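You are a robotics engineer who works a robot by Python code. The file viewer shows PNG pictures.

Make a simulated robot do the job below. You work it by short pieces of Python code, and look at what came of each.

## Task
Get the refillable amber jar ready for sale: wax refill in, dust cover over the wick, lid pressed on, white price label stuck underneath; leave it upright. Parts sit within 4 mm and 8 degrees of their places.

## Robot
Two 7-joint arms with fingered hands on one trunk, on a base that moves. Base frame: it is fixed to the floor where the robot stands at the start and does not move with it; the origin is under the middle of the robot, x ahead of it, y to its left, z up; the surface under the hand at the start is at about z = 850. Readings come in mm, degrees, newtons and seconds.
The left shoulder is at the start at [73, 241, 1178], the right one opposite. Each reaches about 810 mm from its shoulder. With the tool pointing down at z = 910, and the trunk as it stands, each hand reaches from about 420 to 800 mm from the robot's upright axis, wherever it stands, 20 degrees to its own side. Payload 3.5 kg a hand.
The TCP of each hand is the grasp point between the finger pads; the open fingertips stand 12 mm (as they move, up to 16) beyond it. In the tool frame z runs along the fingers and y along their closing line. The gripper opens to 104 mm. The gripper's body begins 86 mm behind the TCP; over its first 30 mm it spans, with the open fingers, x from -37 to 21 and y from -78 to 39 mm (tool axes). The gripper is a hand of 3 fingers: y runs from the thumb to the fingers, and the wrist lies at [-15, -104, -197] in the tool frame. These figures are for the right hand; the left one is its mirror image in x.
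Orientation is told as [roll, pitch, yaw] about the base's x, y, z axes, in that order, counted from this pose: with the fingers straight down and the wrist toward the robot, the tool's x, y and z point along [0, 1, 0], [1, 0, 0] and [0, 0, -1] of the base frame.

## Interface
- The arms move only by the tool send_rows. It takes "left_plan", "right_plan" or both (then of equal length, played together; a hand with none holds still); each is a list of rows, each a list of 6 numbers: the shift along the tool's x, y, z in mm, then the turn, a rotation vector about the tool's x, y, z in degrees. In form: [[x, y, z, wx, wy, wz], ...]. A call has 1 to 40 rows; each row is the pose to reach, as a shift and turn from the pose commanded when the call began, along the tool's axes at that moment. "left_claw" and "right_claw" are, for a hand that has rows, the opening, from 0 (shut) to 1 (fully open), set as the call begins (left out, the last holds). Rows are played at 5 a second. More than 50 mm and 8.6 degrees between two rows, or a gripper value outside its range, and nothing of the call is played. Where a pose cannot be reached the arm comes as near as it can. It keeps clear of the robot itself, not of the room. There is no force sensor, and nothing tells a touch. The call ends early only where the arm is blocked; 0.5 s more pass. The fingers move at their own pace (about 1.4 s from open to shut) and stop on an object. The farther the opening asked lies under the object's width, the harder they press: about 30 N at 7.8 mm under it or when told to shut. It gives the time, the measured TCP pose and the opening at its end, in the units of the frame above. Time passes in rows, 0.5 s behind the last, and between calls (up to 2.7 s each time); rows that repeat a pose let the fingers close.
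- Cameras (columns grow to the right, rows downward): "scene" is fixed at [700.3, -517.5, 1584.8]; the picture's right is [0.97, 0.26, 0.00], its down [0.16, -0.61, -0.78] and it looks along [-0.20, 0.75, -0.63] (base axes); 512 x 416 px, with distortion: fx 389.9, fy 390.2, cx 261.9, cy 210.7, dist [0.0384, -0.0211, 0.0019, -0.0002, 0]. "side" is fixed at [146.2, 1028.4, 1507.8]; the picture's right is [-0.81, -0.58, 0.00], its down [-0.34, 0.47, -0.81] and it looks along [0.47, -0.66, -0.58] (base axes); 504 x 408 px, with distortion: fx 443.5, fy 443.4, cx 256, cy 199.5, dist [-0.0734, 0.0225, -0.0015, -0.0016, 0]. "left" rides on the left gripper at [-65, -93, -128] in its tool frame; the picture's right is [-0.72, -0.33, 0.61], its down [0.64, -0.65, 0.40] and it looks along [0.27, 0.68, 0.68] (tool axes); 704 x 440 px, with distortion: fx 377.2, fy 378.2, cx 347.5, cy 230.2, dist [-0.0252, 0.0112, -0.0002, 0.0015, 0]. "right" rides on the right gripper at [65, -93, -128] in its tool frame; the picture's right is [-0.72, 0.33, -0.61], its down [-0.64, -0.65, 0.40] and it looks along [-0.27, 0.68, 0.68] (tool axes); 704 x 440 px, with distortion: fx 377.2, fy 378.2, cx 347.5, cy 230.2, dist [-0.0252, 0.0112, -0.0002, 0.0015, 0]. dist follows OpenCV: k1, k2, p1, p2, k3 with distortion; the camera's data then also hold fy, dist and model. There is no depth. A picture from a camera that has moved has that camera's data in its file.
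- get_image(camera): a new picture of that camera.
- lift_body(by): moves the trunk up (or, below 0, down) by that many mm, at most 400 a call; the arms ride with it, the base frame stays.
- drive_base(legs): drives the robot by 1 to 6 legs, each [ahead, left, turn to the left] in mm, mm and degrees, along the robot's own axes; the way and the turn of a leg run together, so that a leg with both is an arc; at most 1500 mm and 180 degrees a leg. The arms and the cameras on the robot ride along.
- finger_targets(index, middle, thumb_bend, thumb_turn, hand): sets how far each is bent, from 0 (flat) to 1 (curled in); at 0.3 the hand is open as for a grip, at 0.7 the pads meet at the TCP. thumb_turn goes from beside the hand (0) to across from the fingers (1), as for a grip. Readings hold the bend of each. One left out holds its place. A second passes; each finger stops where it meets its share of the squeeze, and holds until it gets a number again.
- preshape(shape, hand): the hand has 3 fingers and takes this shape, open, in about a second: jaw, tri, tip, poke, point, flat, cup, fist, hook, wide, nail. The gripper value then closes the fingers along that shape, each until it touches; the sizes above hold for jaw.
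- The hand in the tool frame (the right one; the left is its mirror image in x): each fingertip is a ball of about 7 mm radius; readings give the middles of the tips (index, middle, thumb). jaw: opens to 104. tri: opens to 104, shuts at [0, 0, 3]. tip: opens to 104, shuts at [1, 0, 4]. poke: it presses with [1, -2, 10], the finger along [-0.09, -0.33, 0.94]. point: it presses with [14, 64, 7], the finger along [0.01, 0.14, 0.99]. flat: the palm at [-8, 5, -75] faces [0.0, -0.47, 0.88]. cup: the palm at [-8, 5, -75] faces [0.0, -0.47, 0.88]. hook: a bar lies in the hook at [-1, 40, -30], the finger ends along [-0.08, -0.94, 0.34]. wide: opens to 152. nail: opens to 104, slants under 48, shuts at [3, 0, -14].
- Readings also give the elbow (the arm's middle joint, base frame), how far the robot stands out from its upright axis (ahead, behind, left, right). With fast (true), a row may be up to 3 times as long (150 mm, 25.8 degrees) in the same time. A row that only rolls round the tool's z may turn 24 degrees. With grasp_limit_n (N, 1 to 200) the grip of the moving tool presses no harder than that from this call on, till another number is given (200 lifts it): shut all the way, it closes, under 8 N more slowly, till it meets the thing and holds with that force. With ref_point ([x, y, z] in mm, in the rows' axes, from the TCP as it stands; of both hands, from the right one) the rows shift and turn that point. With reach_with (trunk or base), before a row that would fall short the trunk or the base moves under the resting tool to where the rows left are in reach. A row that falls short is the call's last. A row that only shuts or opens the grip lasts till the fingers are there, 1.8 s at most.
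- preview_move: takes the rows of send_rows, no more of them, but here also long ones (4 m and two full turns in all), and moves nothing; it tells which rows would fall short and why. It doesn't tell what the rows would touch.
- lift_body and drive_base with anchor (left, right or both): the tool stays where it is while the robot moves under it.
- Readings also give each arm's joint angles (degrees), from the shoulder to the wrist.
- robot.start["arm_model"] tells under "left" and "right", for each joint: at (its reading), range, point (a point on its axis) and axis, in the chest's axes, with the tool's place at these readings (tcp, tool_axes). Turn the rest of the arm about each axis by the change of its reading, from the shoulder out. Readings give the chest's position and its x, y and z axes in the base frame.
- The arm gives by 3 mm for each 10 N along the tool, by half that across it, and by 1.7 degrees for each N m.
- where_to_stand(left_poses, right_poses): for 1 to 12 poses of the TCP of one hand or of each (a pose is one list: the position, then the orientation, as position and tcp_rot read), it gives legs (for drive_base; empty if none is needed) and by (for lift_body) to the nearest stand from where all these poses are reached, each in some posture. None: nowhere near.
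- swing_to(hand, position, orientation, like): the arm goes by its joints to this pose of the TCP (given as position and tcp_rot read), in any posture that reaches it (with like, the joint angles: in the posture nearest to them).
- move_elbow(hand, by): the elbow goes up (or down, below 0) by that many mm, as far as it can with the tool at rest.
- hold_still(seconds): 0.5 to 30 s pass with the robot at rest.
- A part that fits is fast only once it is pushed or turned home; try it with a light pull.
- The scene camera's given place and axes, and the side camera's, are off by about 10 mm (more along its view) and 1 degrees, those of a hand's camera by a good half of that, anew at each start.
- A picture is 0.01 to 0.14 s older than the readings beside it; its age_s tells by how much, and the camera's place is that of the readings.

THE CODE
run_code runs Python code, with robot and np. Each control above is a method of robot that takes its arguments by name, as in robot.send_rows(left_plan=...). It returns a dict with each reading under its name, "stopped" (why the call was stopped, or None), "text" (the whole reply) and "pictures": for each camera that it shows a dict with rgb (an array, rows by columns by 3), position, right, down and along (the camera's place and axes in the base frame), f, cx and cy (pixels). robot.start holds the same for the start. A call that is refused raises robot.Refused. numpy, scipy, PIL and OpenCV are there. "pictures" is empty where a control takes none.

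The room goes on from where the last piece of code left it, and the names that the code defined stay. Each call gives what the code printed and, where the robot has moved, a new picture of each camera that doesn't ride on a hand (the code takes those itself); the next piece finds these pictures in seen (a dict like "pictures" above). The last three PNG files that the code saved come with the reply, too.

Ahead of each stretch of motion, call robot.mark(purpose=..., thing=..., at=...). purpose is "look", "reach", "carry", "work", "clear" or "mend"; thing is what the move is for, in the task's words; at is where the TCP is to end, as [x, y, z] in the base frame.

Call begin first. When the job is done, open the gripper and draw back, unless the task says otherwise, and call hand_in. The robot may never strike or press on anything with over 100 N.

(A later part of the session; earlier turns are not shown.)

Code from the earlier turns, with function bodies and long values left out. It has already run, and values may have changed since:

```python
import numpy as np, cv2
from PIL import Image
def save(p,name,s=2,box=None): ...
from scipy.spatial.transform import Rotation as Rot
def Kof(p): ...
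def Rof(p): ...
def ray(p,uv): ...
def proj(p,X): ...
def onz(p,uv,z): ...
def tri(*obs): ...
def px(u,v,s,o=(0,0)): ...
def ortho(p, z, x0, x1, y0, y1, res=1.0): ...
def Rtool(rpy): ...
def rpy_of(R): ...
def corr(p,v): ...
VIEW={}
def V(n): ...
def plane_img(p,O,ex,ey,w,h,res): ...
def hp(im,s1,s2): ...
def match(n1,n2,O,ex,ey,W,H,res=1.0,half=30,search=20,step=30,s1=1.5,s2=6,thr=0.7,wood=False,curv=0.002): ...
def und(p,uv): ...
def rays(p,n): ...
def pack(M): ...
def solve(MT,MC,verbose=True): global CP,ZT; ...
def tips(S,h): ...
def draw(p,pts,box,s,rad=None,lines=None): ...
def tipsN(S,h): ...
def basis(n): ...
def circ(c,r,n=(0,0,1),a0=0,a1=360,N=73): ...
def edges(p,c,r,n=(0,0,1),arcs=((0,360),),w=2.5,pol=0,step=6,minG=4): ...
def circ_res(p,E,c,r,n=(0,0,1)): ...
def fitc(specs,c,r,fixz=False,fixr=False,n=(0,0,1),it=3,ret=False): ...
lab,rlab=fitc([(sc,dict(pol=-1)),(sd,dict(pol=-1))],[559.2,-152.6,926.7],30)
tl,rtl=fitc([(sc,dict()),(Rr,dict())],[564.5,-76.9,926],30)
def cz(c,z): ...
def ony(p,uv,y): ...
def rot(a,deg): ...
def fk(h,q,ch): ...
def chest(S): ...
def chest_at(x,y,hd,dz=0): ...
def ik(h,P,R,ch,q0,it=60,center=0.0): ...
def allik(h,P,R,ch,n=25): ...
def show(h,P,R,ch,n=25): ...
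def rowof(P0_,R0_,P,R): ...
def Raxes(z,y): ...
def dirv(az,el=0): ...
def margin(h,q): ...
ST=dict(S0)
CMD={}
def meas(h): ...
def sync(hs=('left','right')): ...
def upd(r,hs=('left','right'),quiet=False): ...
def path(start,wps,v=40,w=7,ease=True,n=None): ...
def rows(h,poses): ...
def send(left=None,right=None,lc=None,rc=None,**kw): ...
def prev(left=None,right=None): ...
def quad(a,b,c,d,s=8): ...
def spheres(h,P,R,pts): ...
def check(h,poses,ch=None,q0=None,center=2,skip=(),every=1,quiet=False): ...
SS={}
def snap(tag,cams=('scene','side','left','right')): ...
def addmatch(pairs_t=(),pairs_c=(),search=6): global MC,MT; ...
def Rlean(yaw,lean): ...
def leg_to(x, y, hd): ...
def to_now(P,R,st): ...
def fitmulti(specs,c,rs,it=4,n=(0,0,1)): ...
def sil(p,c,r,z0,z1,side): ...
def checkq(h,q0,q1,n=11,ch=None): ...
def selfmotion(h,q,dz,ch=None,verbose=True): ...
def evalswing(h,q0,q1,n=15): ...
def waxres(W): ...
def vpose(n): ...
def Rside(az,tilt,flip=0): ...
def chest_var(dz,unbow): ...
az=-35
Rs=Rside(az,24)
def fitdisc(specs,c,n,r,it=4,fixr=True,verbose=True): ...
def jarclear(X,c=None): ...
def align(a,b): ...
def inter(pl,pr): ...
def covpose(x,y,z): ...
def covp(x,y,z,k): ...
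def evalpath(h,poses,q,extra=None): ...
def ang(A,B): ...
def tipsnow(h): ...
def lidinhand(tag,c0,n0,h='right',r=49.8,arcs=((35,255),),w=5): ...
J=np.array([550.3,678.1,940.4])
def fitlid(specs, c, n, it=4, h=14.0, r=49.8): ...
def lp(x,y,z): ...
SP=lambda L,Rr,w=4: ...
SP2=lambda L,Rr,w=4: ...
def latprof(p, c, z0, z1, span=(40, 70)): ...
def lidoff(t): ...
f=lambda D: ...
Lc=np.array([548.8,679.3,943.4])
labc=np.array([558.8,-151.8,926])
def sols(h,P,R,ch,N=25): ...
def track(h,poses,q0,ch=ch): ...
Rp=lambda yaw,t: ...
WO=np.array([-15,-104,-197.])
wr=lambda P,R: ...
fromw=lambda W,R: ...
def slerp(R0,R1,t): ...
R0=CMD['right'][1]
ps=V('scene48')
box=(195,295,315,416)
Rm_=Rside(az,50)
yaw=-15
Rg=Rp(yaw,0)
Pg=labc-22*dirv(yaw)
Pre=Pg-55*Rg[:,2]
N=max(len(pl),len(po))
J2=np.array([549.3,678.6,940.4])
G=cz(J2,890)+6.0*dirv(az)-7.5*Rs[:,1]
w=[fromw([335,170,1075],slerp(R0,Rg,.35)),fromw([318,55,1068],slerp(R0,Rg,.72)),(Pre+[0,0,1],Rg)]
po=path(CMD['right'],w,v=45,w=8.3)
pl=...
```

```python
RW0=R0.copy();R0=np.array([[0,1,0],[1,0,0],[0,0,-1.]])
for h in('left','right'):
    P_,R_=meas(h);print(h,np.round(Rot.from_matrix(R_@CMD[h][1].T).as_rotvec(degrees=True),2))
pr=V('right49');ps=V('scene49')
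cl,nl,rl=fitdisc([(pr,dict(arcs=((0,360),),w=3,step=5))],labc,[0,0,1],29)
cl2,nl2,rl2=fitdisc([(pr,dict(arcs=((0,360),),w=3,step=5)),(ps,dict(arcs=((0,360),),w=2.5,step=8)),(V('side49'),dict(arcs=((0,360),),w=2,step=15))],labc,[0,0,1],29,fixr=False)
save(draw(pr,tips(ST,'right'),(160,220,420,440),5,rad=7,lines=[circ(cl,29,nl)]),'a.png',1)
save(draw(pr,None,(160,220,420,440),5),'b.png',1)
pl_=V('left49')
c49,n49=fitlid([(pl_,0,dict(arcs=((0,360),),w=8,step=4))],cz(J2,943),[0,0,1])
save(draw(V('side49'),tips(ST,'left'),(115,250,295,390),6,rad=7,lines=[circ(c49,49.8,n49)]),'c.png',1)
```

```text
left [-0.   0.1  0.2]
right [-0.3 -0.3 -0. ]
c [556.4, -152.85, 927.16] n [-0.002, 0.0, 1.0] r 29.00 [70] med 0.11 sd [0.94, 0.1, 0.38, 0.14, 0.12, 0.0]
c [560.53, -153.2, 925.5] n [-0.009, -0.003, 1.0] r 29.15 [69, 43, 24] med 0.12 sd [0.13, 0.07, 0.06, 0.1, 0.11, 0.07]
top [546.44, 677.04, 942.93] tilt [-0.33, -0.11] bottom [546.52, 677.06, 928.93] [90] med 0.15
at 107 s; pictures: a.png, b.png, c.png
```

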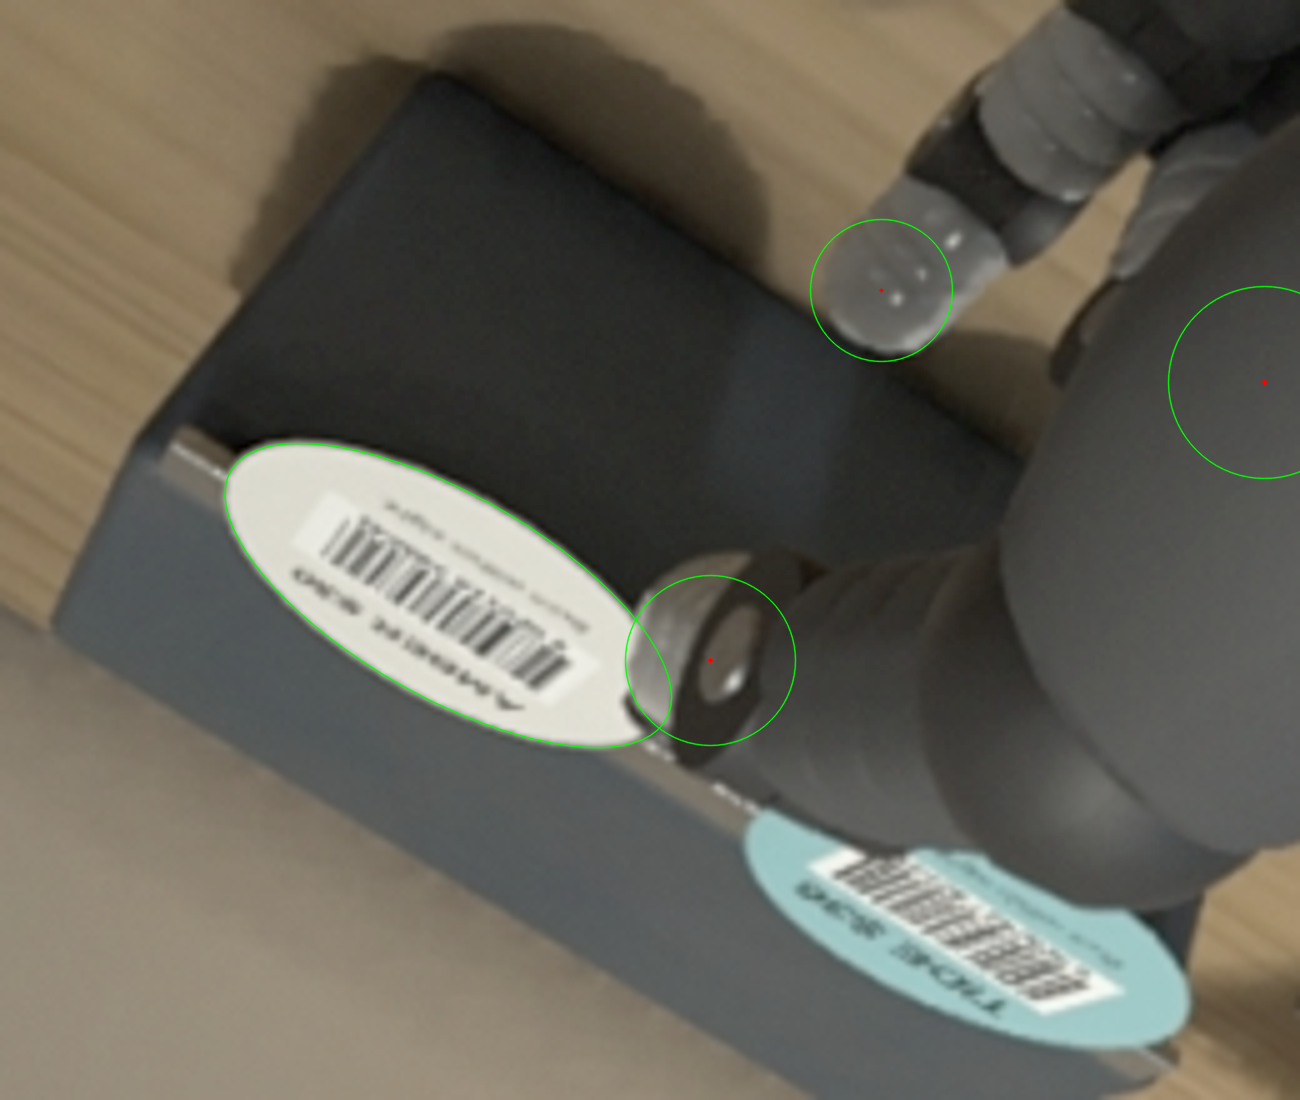

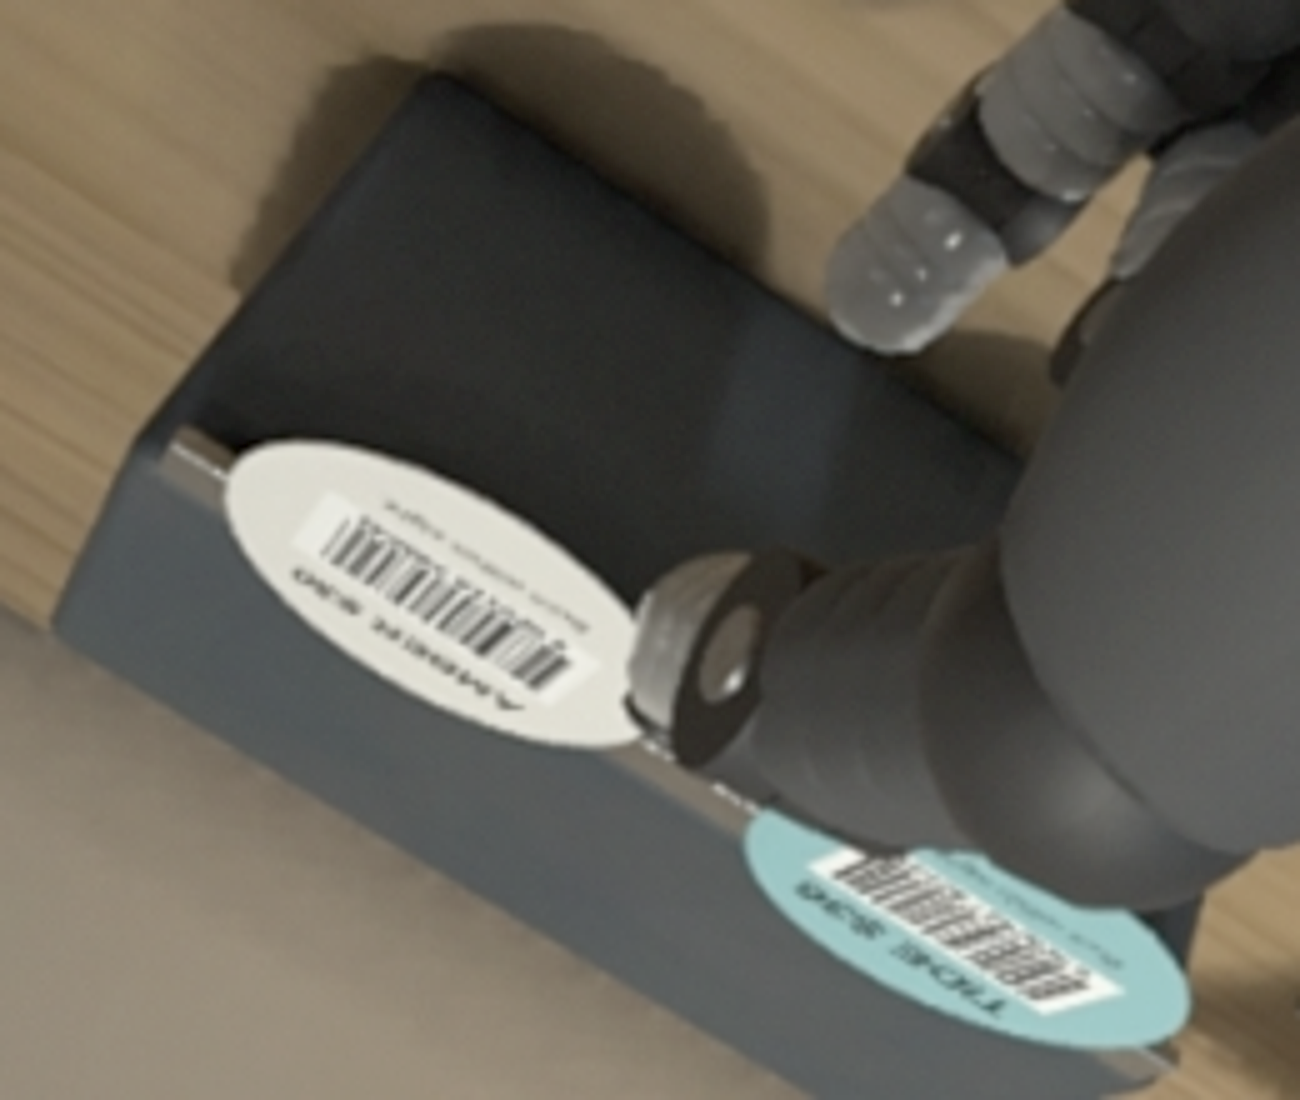

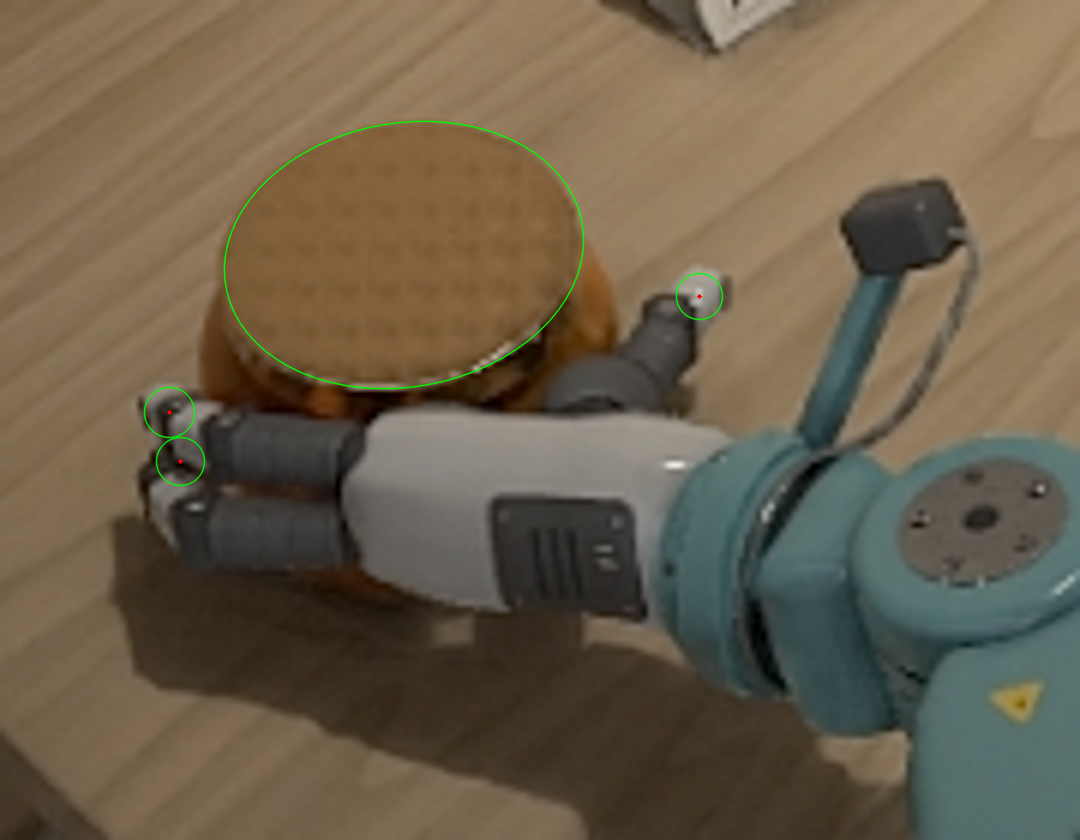

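```python
Pre1=CMD['right'][0].copy()
Pg=Pre1+Rg@np.array([-0.3,0,55.2])
G1=G+2.0*dirv(az)-1.5*Rs[:,1]
robot.mark(purpose='reach',thing='white price label (right hand) and jar (left hand)',at=Pg.tolist())
po=path(CMD['right'],[(Pg,Rg)],v=16)
print(len(po))
send(left=[(G1,Rs)]*len(po),right=po,lc=0.68,grasp_limit_n=200)
snap(50)
print(tipsnow('left'),tipsnow('right'))
pr=V('right50')
Pm_,Rm2=meas('right')
cl,nl,rl=fitdisc([(pr,dict(arcs=((0,360),),w=5,step=5))],[558,-153,926.3],[0,0,1],29.2)
print('label in tool',(cl-Pm_)@Rm2)
save(draw(pr,tips(ST,'right'),(200,190,460,440),4,rad=7,lines=[circ(cl,29.2,nl)]),'a.png',1)
save(draw(V('scene50'),tips(ST,'right'),(170,290,290,400),8,rad=7),'b.png',1)
pl_=V('left50')
c50,n50=fitlid([(pl_,0,dict(arcs=((0,360),),w=10,step=4))],c49,[0,0,1])
save(draw(V('side50'),tips(ST,'left'),(115,250,295,390),6,rad=7,lines=[circ(c50,49.8,n50)]),'c.png',1)
```

```text
5
t 108.7 stopped None base [102.7, 448.0, 10.8] chest [134.2, 456.7, 1284.1]
  left [549.6, 669.0, 892.8] [-66.4, -0.6, 55.2] w 123.3 tips [[-7.6, 66.7, -3.3], [10.5, 66.7, -1.3], [0.1, -61.3, -1.4]] q [17.9, 38.9, -62.8, 105.6, -46.3, -51.2, 166.2] elb [148.8, 876.6, 1041.9]
  right [536.8, -147.6, 927.2] [-150.2, 89.8, 14.9] w 25.2 tips [[0.1, 19.6, 4.0], [-7.9, -4.2, -46.5], [0.1, -22.4, 2.9]] q [-23.2, 21.9, 50.2, 98.1, -127.7, 43.6, -22.1] elb [117.0, 72.0, 1034.9]
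  err left [-1.1  2.4  2.8] [ 0.3 -0.7  0.2]
  err right [-1.  -1.7  0.2] [ 0.1 -0.2  0.1]
[[ -8.9  65.9  -4.6]
 [  9.9  65.5  -2.6]
 [ -1.1 -63.1  -2.5]] [[  1.5  20.    2.7]
 [ -7.6  -4.  -48.4]
 [  1.8 -22.    1.7]]
c [563.12, -153.64, 924.13] n [-0.012, 0.01, 1.0] r 29.20 [68] med 0.21 sd [0.47, 0.05, 0.27, 0.15, 0.16, 0.0]
label in tool [-0.9  3.2 27. ]
top [546.75, 673.34, 943.46] tilt [0.14, 0.2] bottom [546.71, 673.29, 929.46] [90] med 0.25
at 109 s; pictures: scene, side, a.png, b.png, c.png
```

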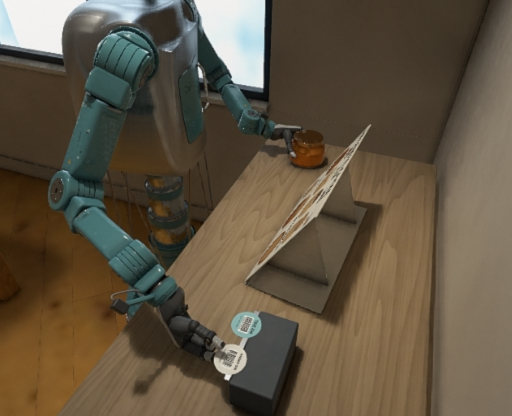

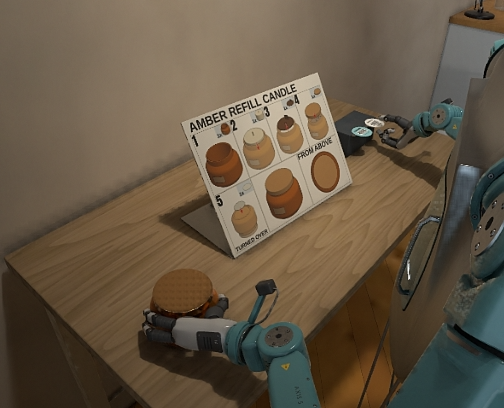

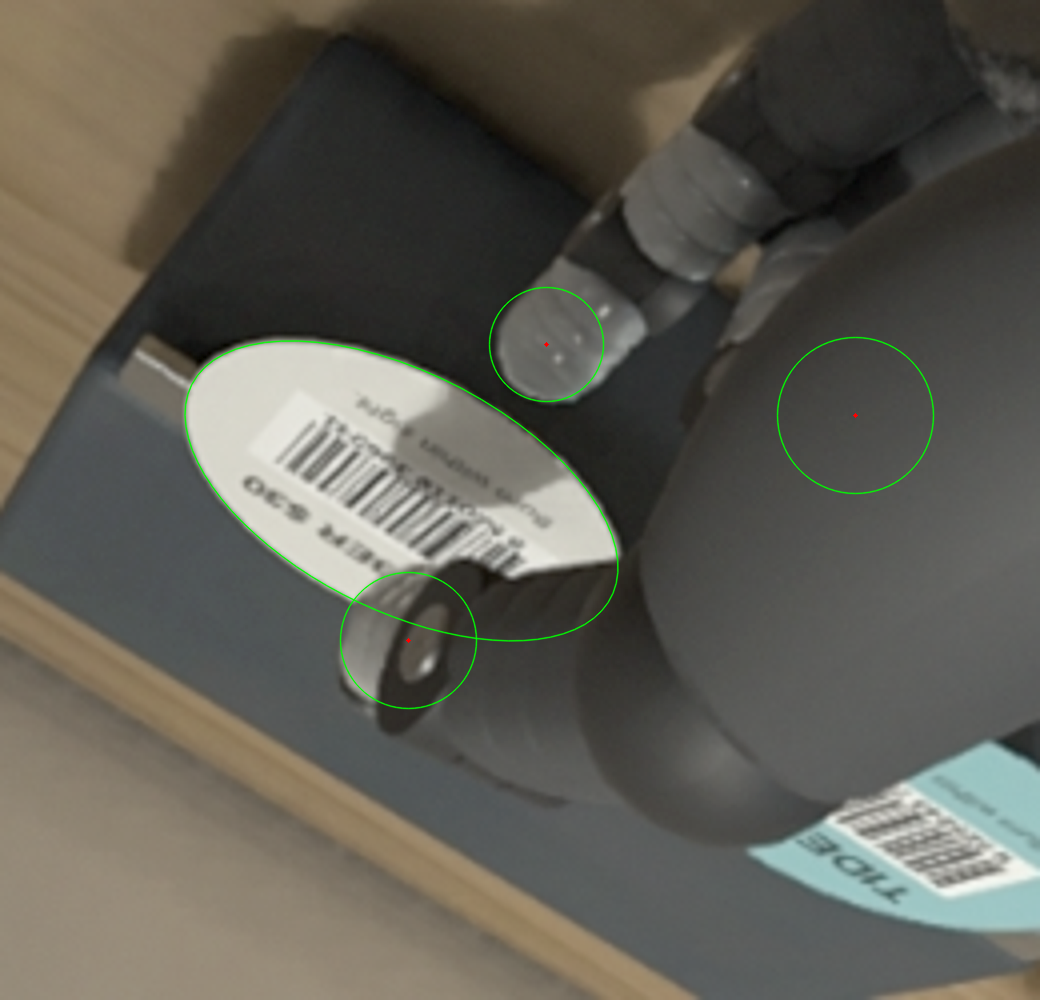

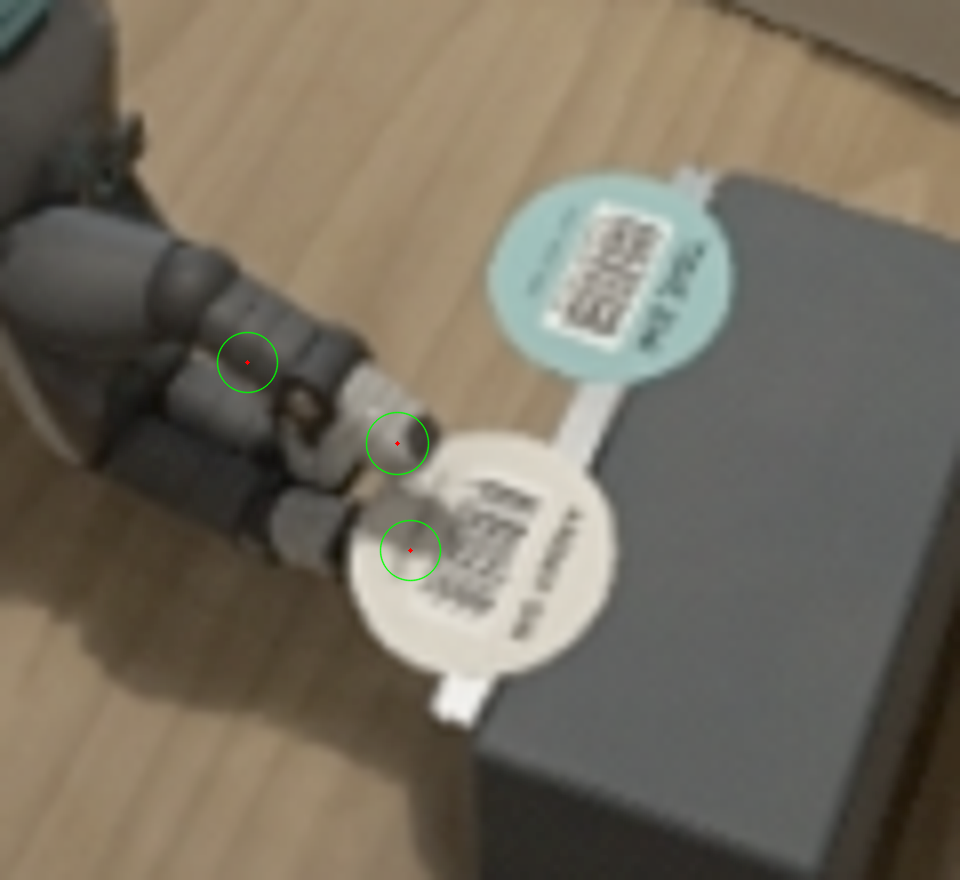

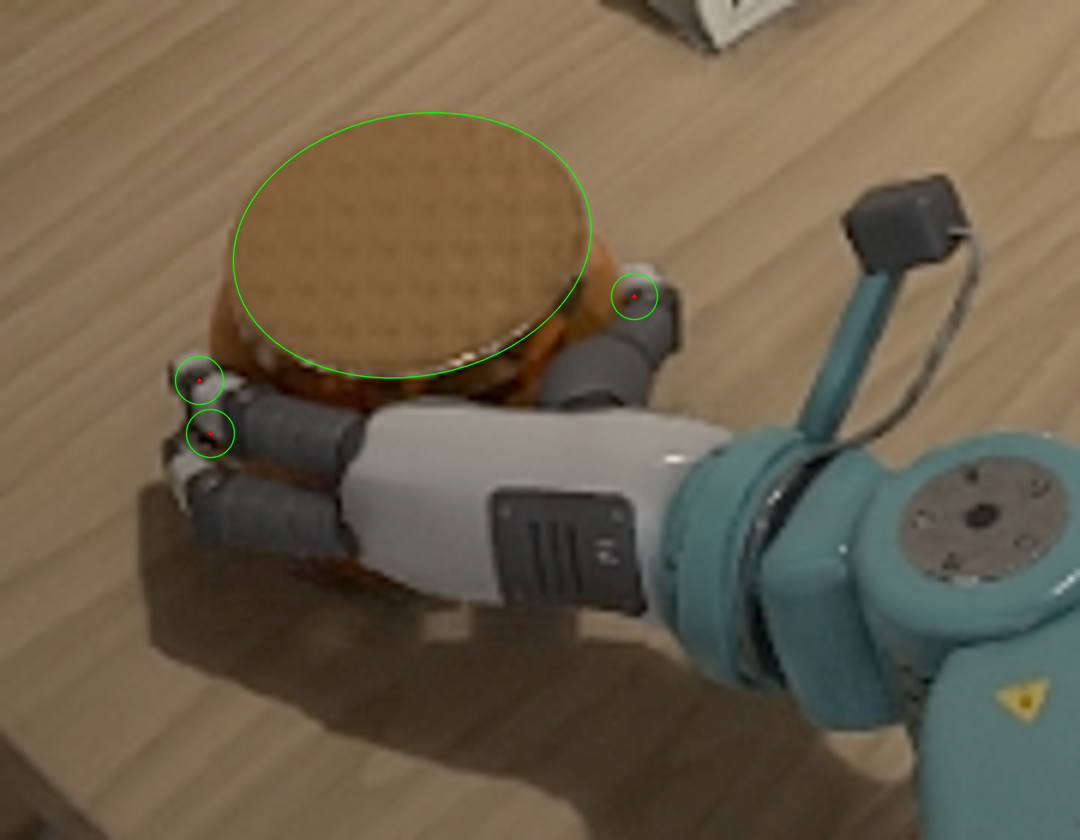

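```python
sp=[(V('right49'),dict(arcs=((0,360),),w=2,step=5)),(V('right50'),dict(arcs=((0,360),),w=3,step=5))]
cA,nA,rA=fitdisc(sp,[560.5,-153.2,925.5],[0,0,1],29.15,fixr=False)
cB,nB,rB=fitdisc(sp+[(V('scene49'),dict(arcs=((0,360),),w=2.5,step=8))],[560.5,-153.2,925.5],[0,0,1],29.15,fixr=False)
for c_ in(cA,cB): print((c_-Pm_)@Rm2,(c_-CMD['right'][0])@Rg)
print(SS['49']['right_position'],SS['50']['right_position'],Pre1,Pg)
```

```text
c [562.67, -153.25, 924.62] n [-0.007, -0.004, 1.0] r 29.49 [66, 63] med 0.13 sd [0.3, 0.06, 0.14, 0.09, 0.08, 0.08]
c [560.83, -153.57, 925.47] n [-0.009, -0.001, 1.0] r 29.06 [64, 63, 43] med 0.20 sd [0.12, 0.06, 0.07, 0.1, 0.11, 0.06]
[-1.2  2.7 26.4] [ 0.7  2.4 25.9]
[-0.4  1.8 24.8] [ 1.5  1.5 24.2]
[483.6, -132.2, 925.9] [536.8, -147.6, 927.2] [ 484.4 -131.9  927. ] [ 537.8 -145.9  927. ]
at 109 s; pictures: none, as the robot has not moved
```

```python
Pg=CMD['right'][0]+Rg@np.array([-0.3,2.4,1.5])
robot.mark(purpose='reach',thing='white price label',at=Pg.tolist())
send(right=[(Pg,Rg)]*3,rc=0.0,grasp_limit_n=10)
snap(51,('right','scene'))
print(tipsnow('right'))
def labfit(t,c0,n0,w=4,arcs=((0,360),),r=29.2):
    p=V('right'+t);S_=SS[t];P_=np.array(S_['right_position']);R_=Rtool(S_['right_tcp_rot'])
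    c,n,_=fitdisc([(p,dict(arcs=arcs,w=w,step=5))],c0,n0,r)
    nt=n@R_;print('  in tool',np.round((c-P_)@R_,2),'roll %.1f pitch %.1f'%(np.degrees(np.arcsin(nt[0])),np.degrees(np.arcsin(nt[2]))))
    return c,n,(c-P_)@R_,nt
c51,n51,ct51,nt51=labfit('51',cB,[0,0,1])
save(draw(V('right51'),tips(ST,'right'),(200,190,460,440),4,rad=7,lines=[circ(c51,29.2,n51)]),'a.png',1)
save(draw(V('scene51'),None,(170,290,290,400),8),'b.png',1)
```

```text
t 109.8 stopped None base [102.7, 448.0, 10.8] chest [134.1, 456.7, 1284.1]
  right [537.5, -145.4, 924.4] [-146.2, 89.8, 18.7] w 0.0 tips [[1.2, 4.7, 3.6], [-7.9, -4.2, -46.5], [0.2, -8.1, 4.1]] q [-23.0, 21.9, 50.0, 97.7, -127.8, 43.3, -22.2] elb [120.0, 73.1, 1032.8]
  err right [-1.8  0.6 -0.2] [ 0.1 -0.2 -0.1]
[[  3.5   4.6   2.6]
 [ -7.8  -4.4 -48. ]
 [  1.5  -8.4   2.1]]
c [564.88, -155.03, 923.08] n [-0.015, -0.012, 1.0] r 29.20 [65] med 0.14 sd [0.44, 0.05, 0.23, 0.13, 0.14, 0.0]
  in tool [ 2.2  1.4 28.9] roll 0.8 pitch -0.5
at 110 s; pictures: scene, side, a.png, b.png
```

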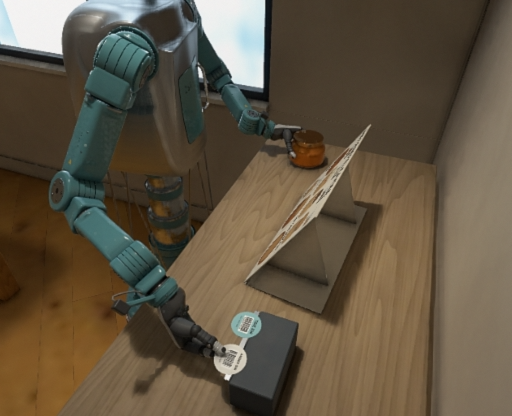

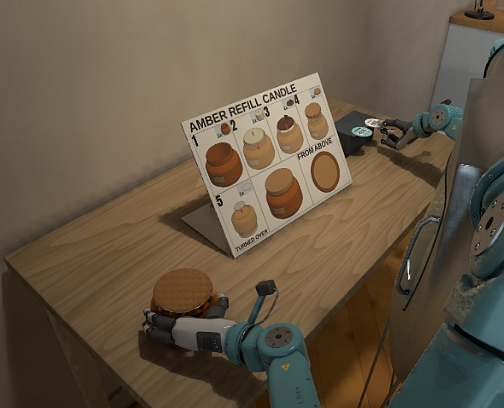

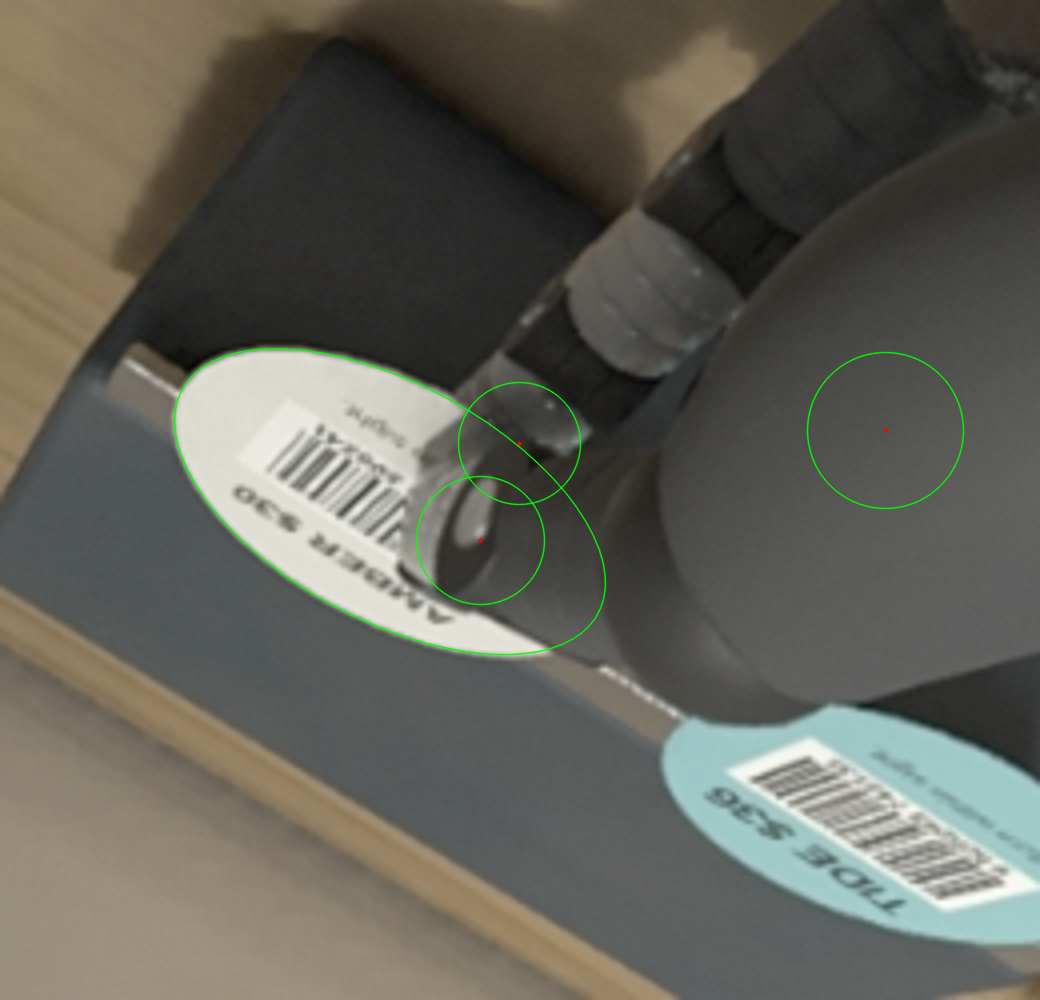

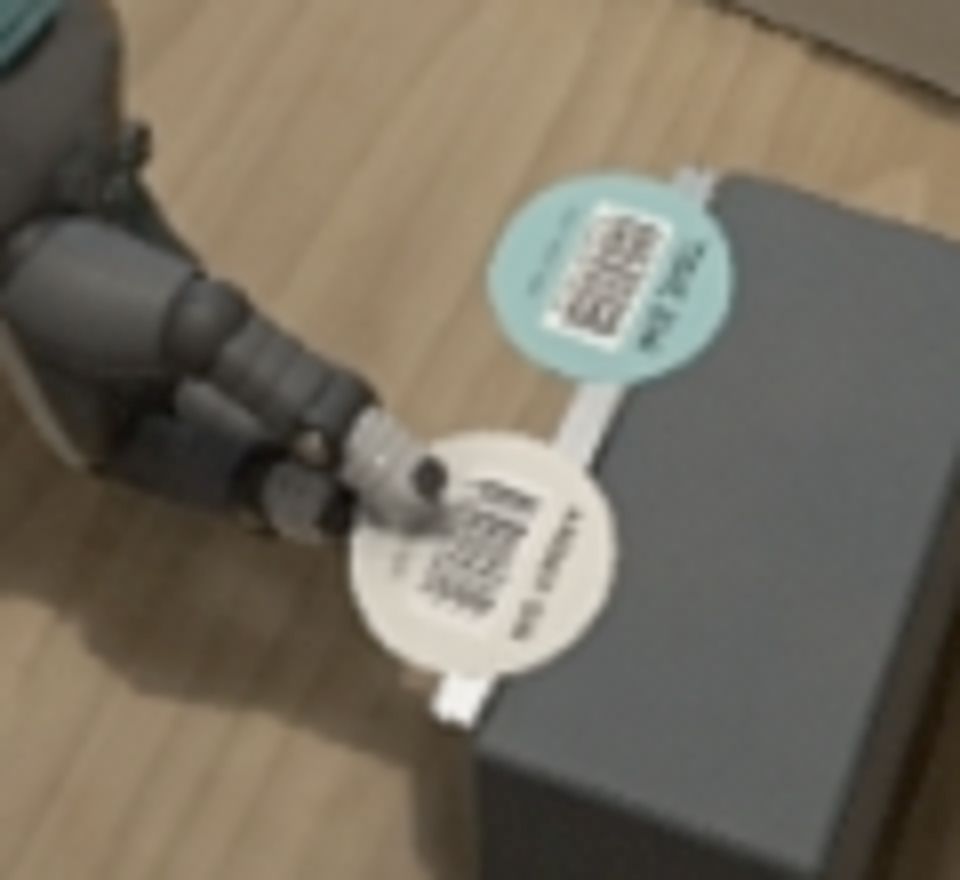

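```python
Pq=Pg+Rg@np.array([0,-12,-22.])
robot.mark(purpose='carry',thing='white price label',at=Pq.tolist())
send(right=[(Pg+Rg@np.array([0,-u,-b]),Rg) for u,b in((1,3),(3,7),(7,14),(12,22))])
snap(52,('right','scene'))
print(tipsnow('right'))
Pm_,Rm2=meas('right')
c52,n52,ct52,nt52=labfit('52',Pm_+Rm2@ct51,Rm2@nt51,w=6)
save(draw(V('right52'),tips(ST,'right'),(160,170,460,440),4,rad=7,lines=[circ(c52,29.2,n52)]),'a.png',1)
save(draw(V('scene52'),None,(170,290,290,400),8),'b.png',1)
```

```text
t 111.2 stopped None base [102.7, 448.0, 10.8] chest [134.0, 456.7, 1284.1]
  right [515.5, -140.3, 937.8] [-141.2, 89.8, 23.7] w 0.0 tips [[2.4, 2.7, 3.7], [-8.4, -3.1, -57.4], [-1.0, -6.9, 1.8]] q [-26.9, 19.7, 52.4, 103.1, -126.8, 44.7, -21.3] elb [94.5, 78.3, 1035.3]
  err right [-2.6 -0.   1.2] [ 0.1 -0.2 -0.1]
[[  3.1   2.6   2.8]
 [ -7.3  -3.4 -59. ]
 [  1.7  -7.4   0.4]]
c [538.86, -147.03, 940.0] n [-0.078, 0.112, 0.991] r 29.20 [68] med 0.09 sd [0.64, 0.05, 0.3, 0.14, 0.17, 0.0]
  in tool [ 0.4 -2.1 24.3] roll -5.2 pitch -5.9
at 111 s; pictures: scene, side, a.png, b.png
```

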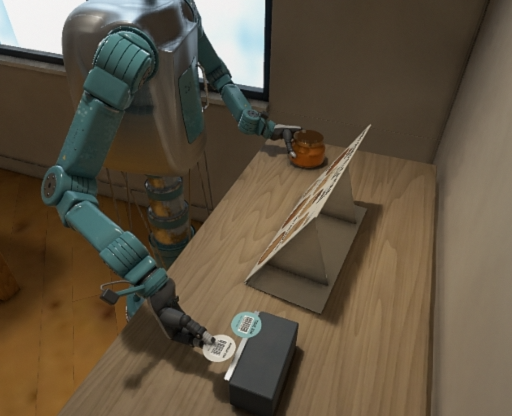

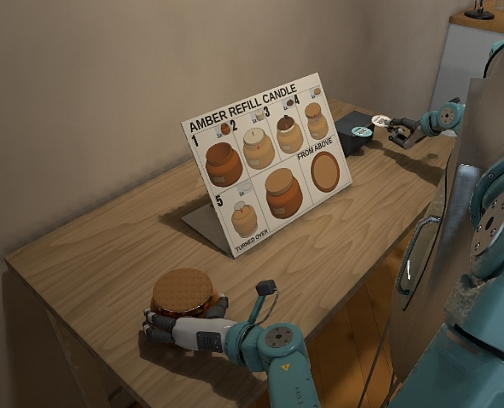

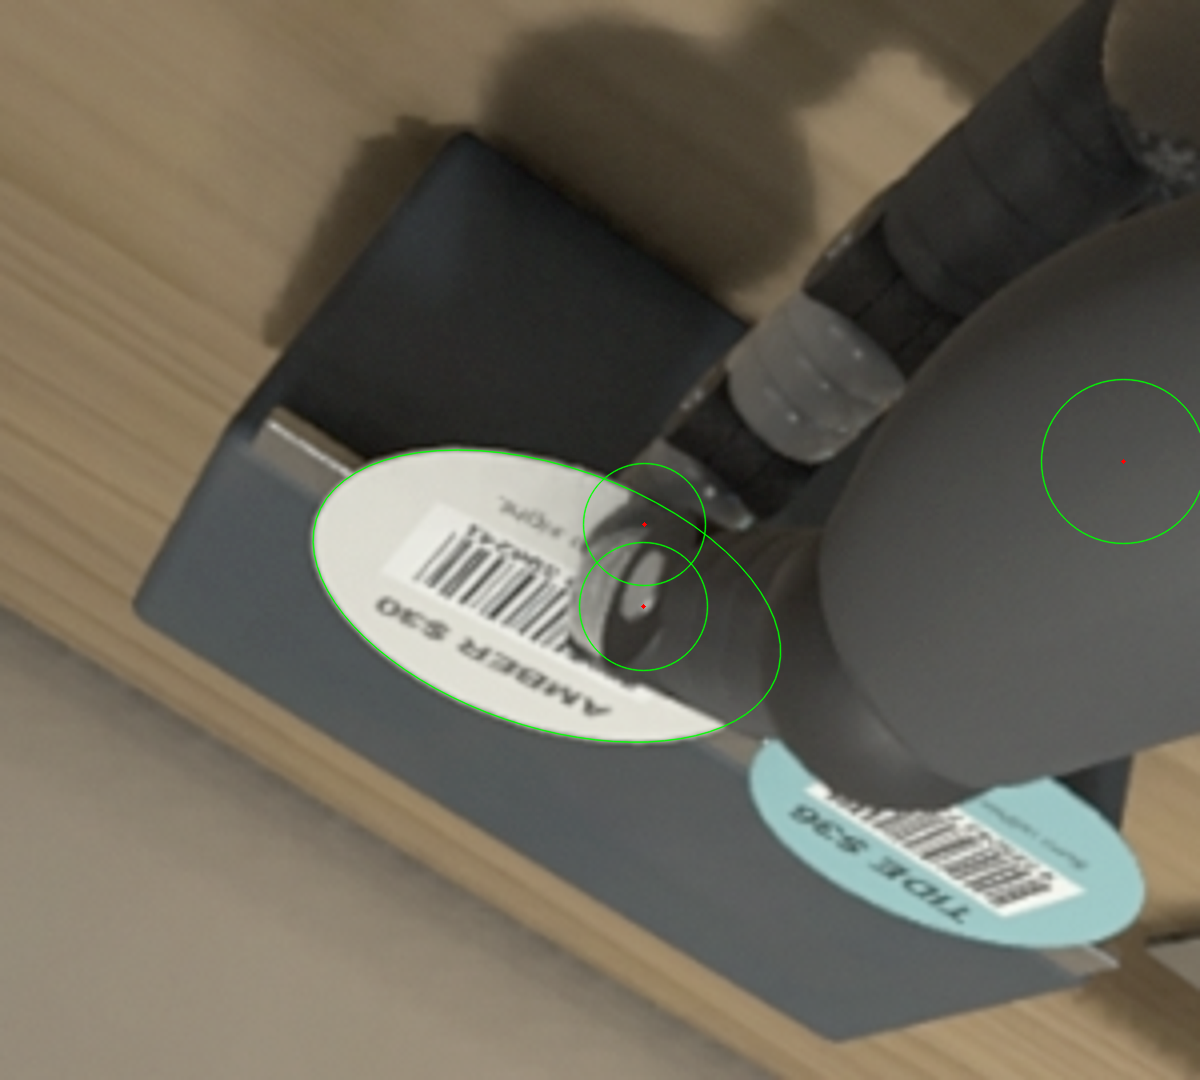

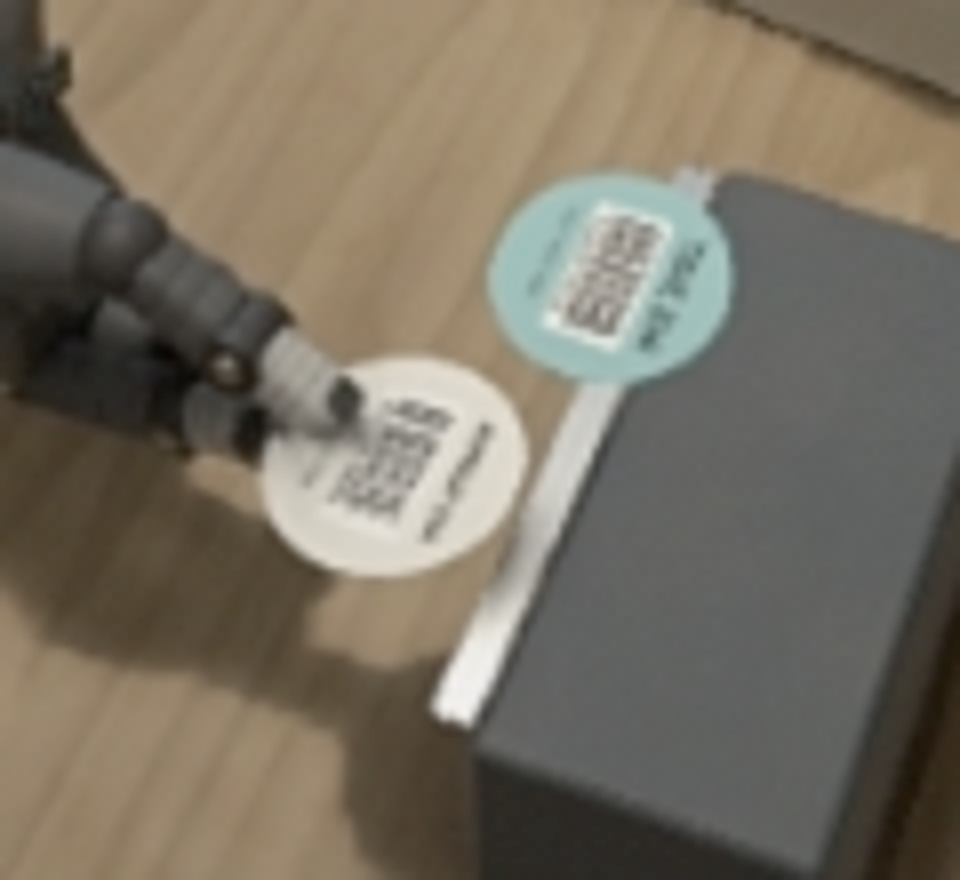

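```python
names=[n for n in VIEW if n[-2:].isdigit() and 22<=int(n[-2:])<=34 and VIEW[n][0] in('left','right')]
print(names)
ims=[]
for n_ in names:
    p_=V(n_);d=(cz(J,925)-p_['position'])@p_['along'];uv=proj(p_,cz(J,925))[0]
    if d>0 and 40<uv[0]<660 and 30<uv[1]<410:
        s_=int(60*377/d);bx=(int(uv[0]-s_),int(uv[1]-s_),int(uv[0]+s_),int(uv[1]+s_))
        im=np.array(Image.fromarray(p_['rgb']).crop(bx).resize((360,360),Image.BICUBIC));im=np.ascontiguousarray((255*(im/255.)**.7).astype(np.uint8))
        cv2.putText(im,n_,(5,20),0,.7,(0,255,0),2);ims.append(im)
while len(ims)%4: ims.append(np.zeros((360,360,3),np.uint8))
save(np.vstack([np.hstack(ims[i:i+4]) for i in range(0,len(ims),4)]),'a.png',1)
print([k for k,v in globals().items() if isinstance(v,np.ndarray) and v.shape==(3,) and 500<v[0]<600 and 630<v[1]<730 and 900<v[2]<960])
```

```text
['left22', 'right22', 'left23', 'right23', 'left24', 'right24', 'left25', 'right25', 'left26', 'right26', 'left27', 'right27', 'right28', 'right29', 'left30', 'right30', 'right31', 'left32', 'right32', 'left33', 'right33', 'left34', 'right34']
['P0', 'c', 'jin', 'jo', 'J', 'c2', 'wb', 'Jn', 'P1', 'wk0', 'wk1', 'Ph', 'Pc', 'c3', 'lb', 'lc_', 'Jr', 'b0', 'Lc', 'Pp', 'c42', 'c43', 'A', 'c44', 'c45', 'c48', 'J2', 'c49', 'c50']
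at 111 s; pictures: a.png
```

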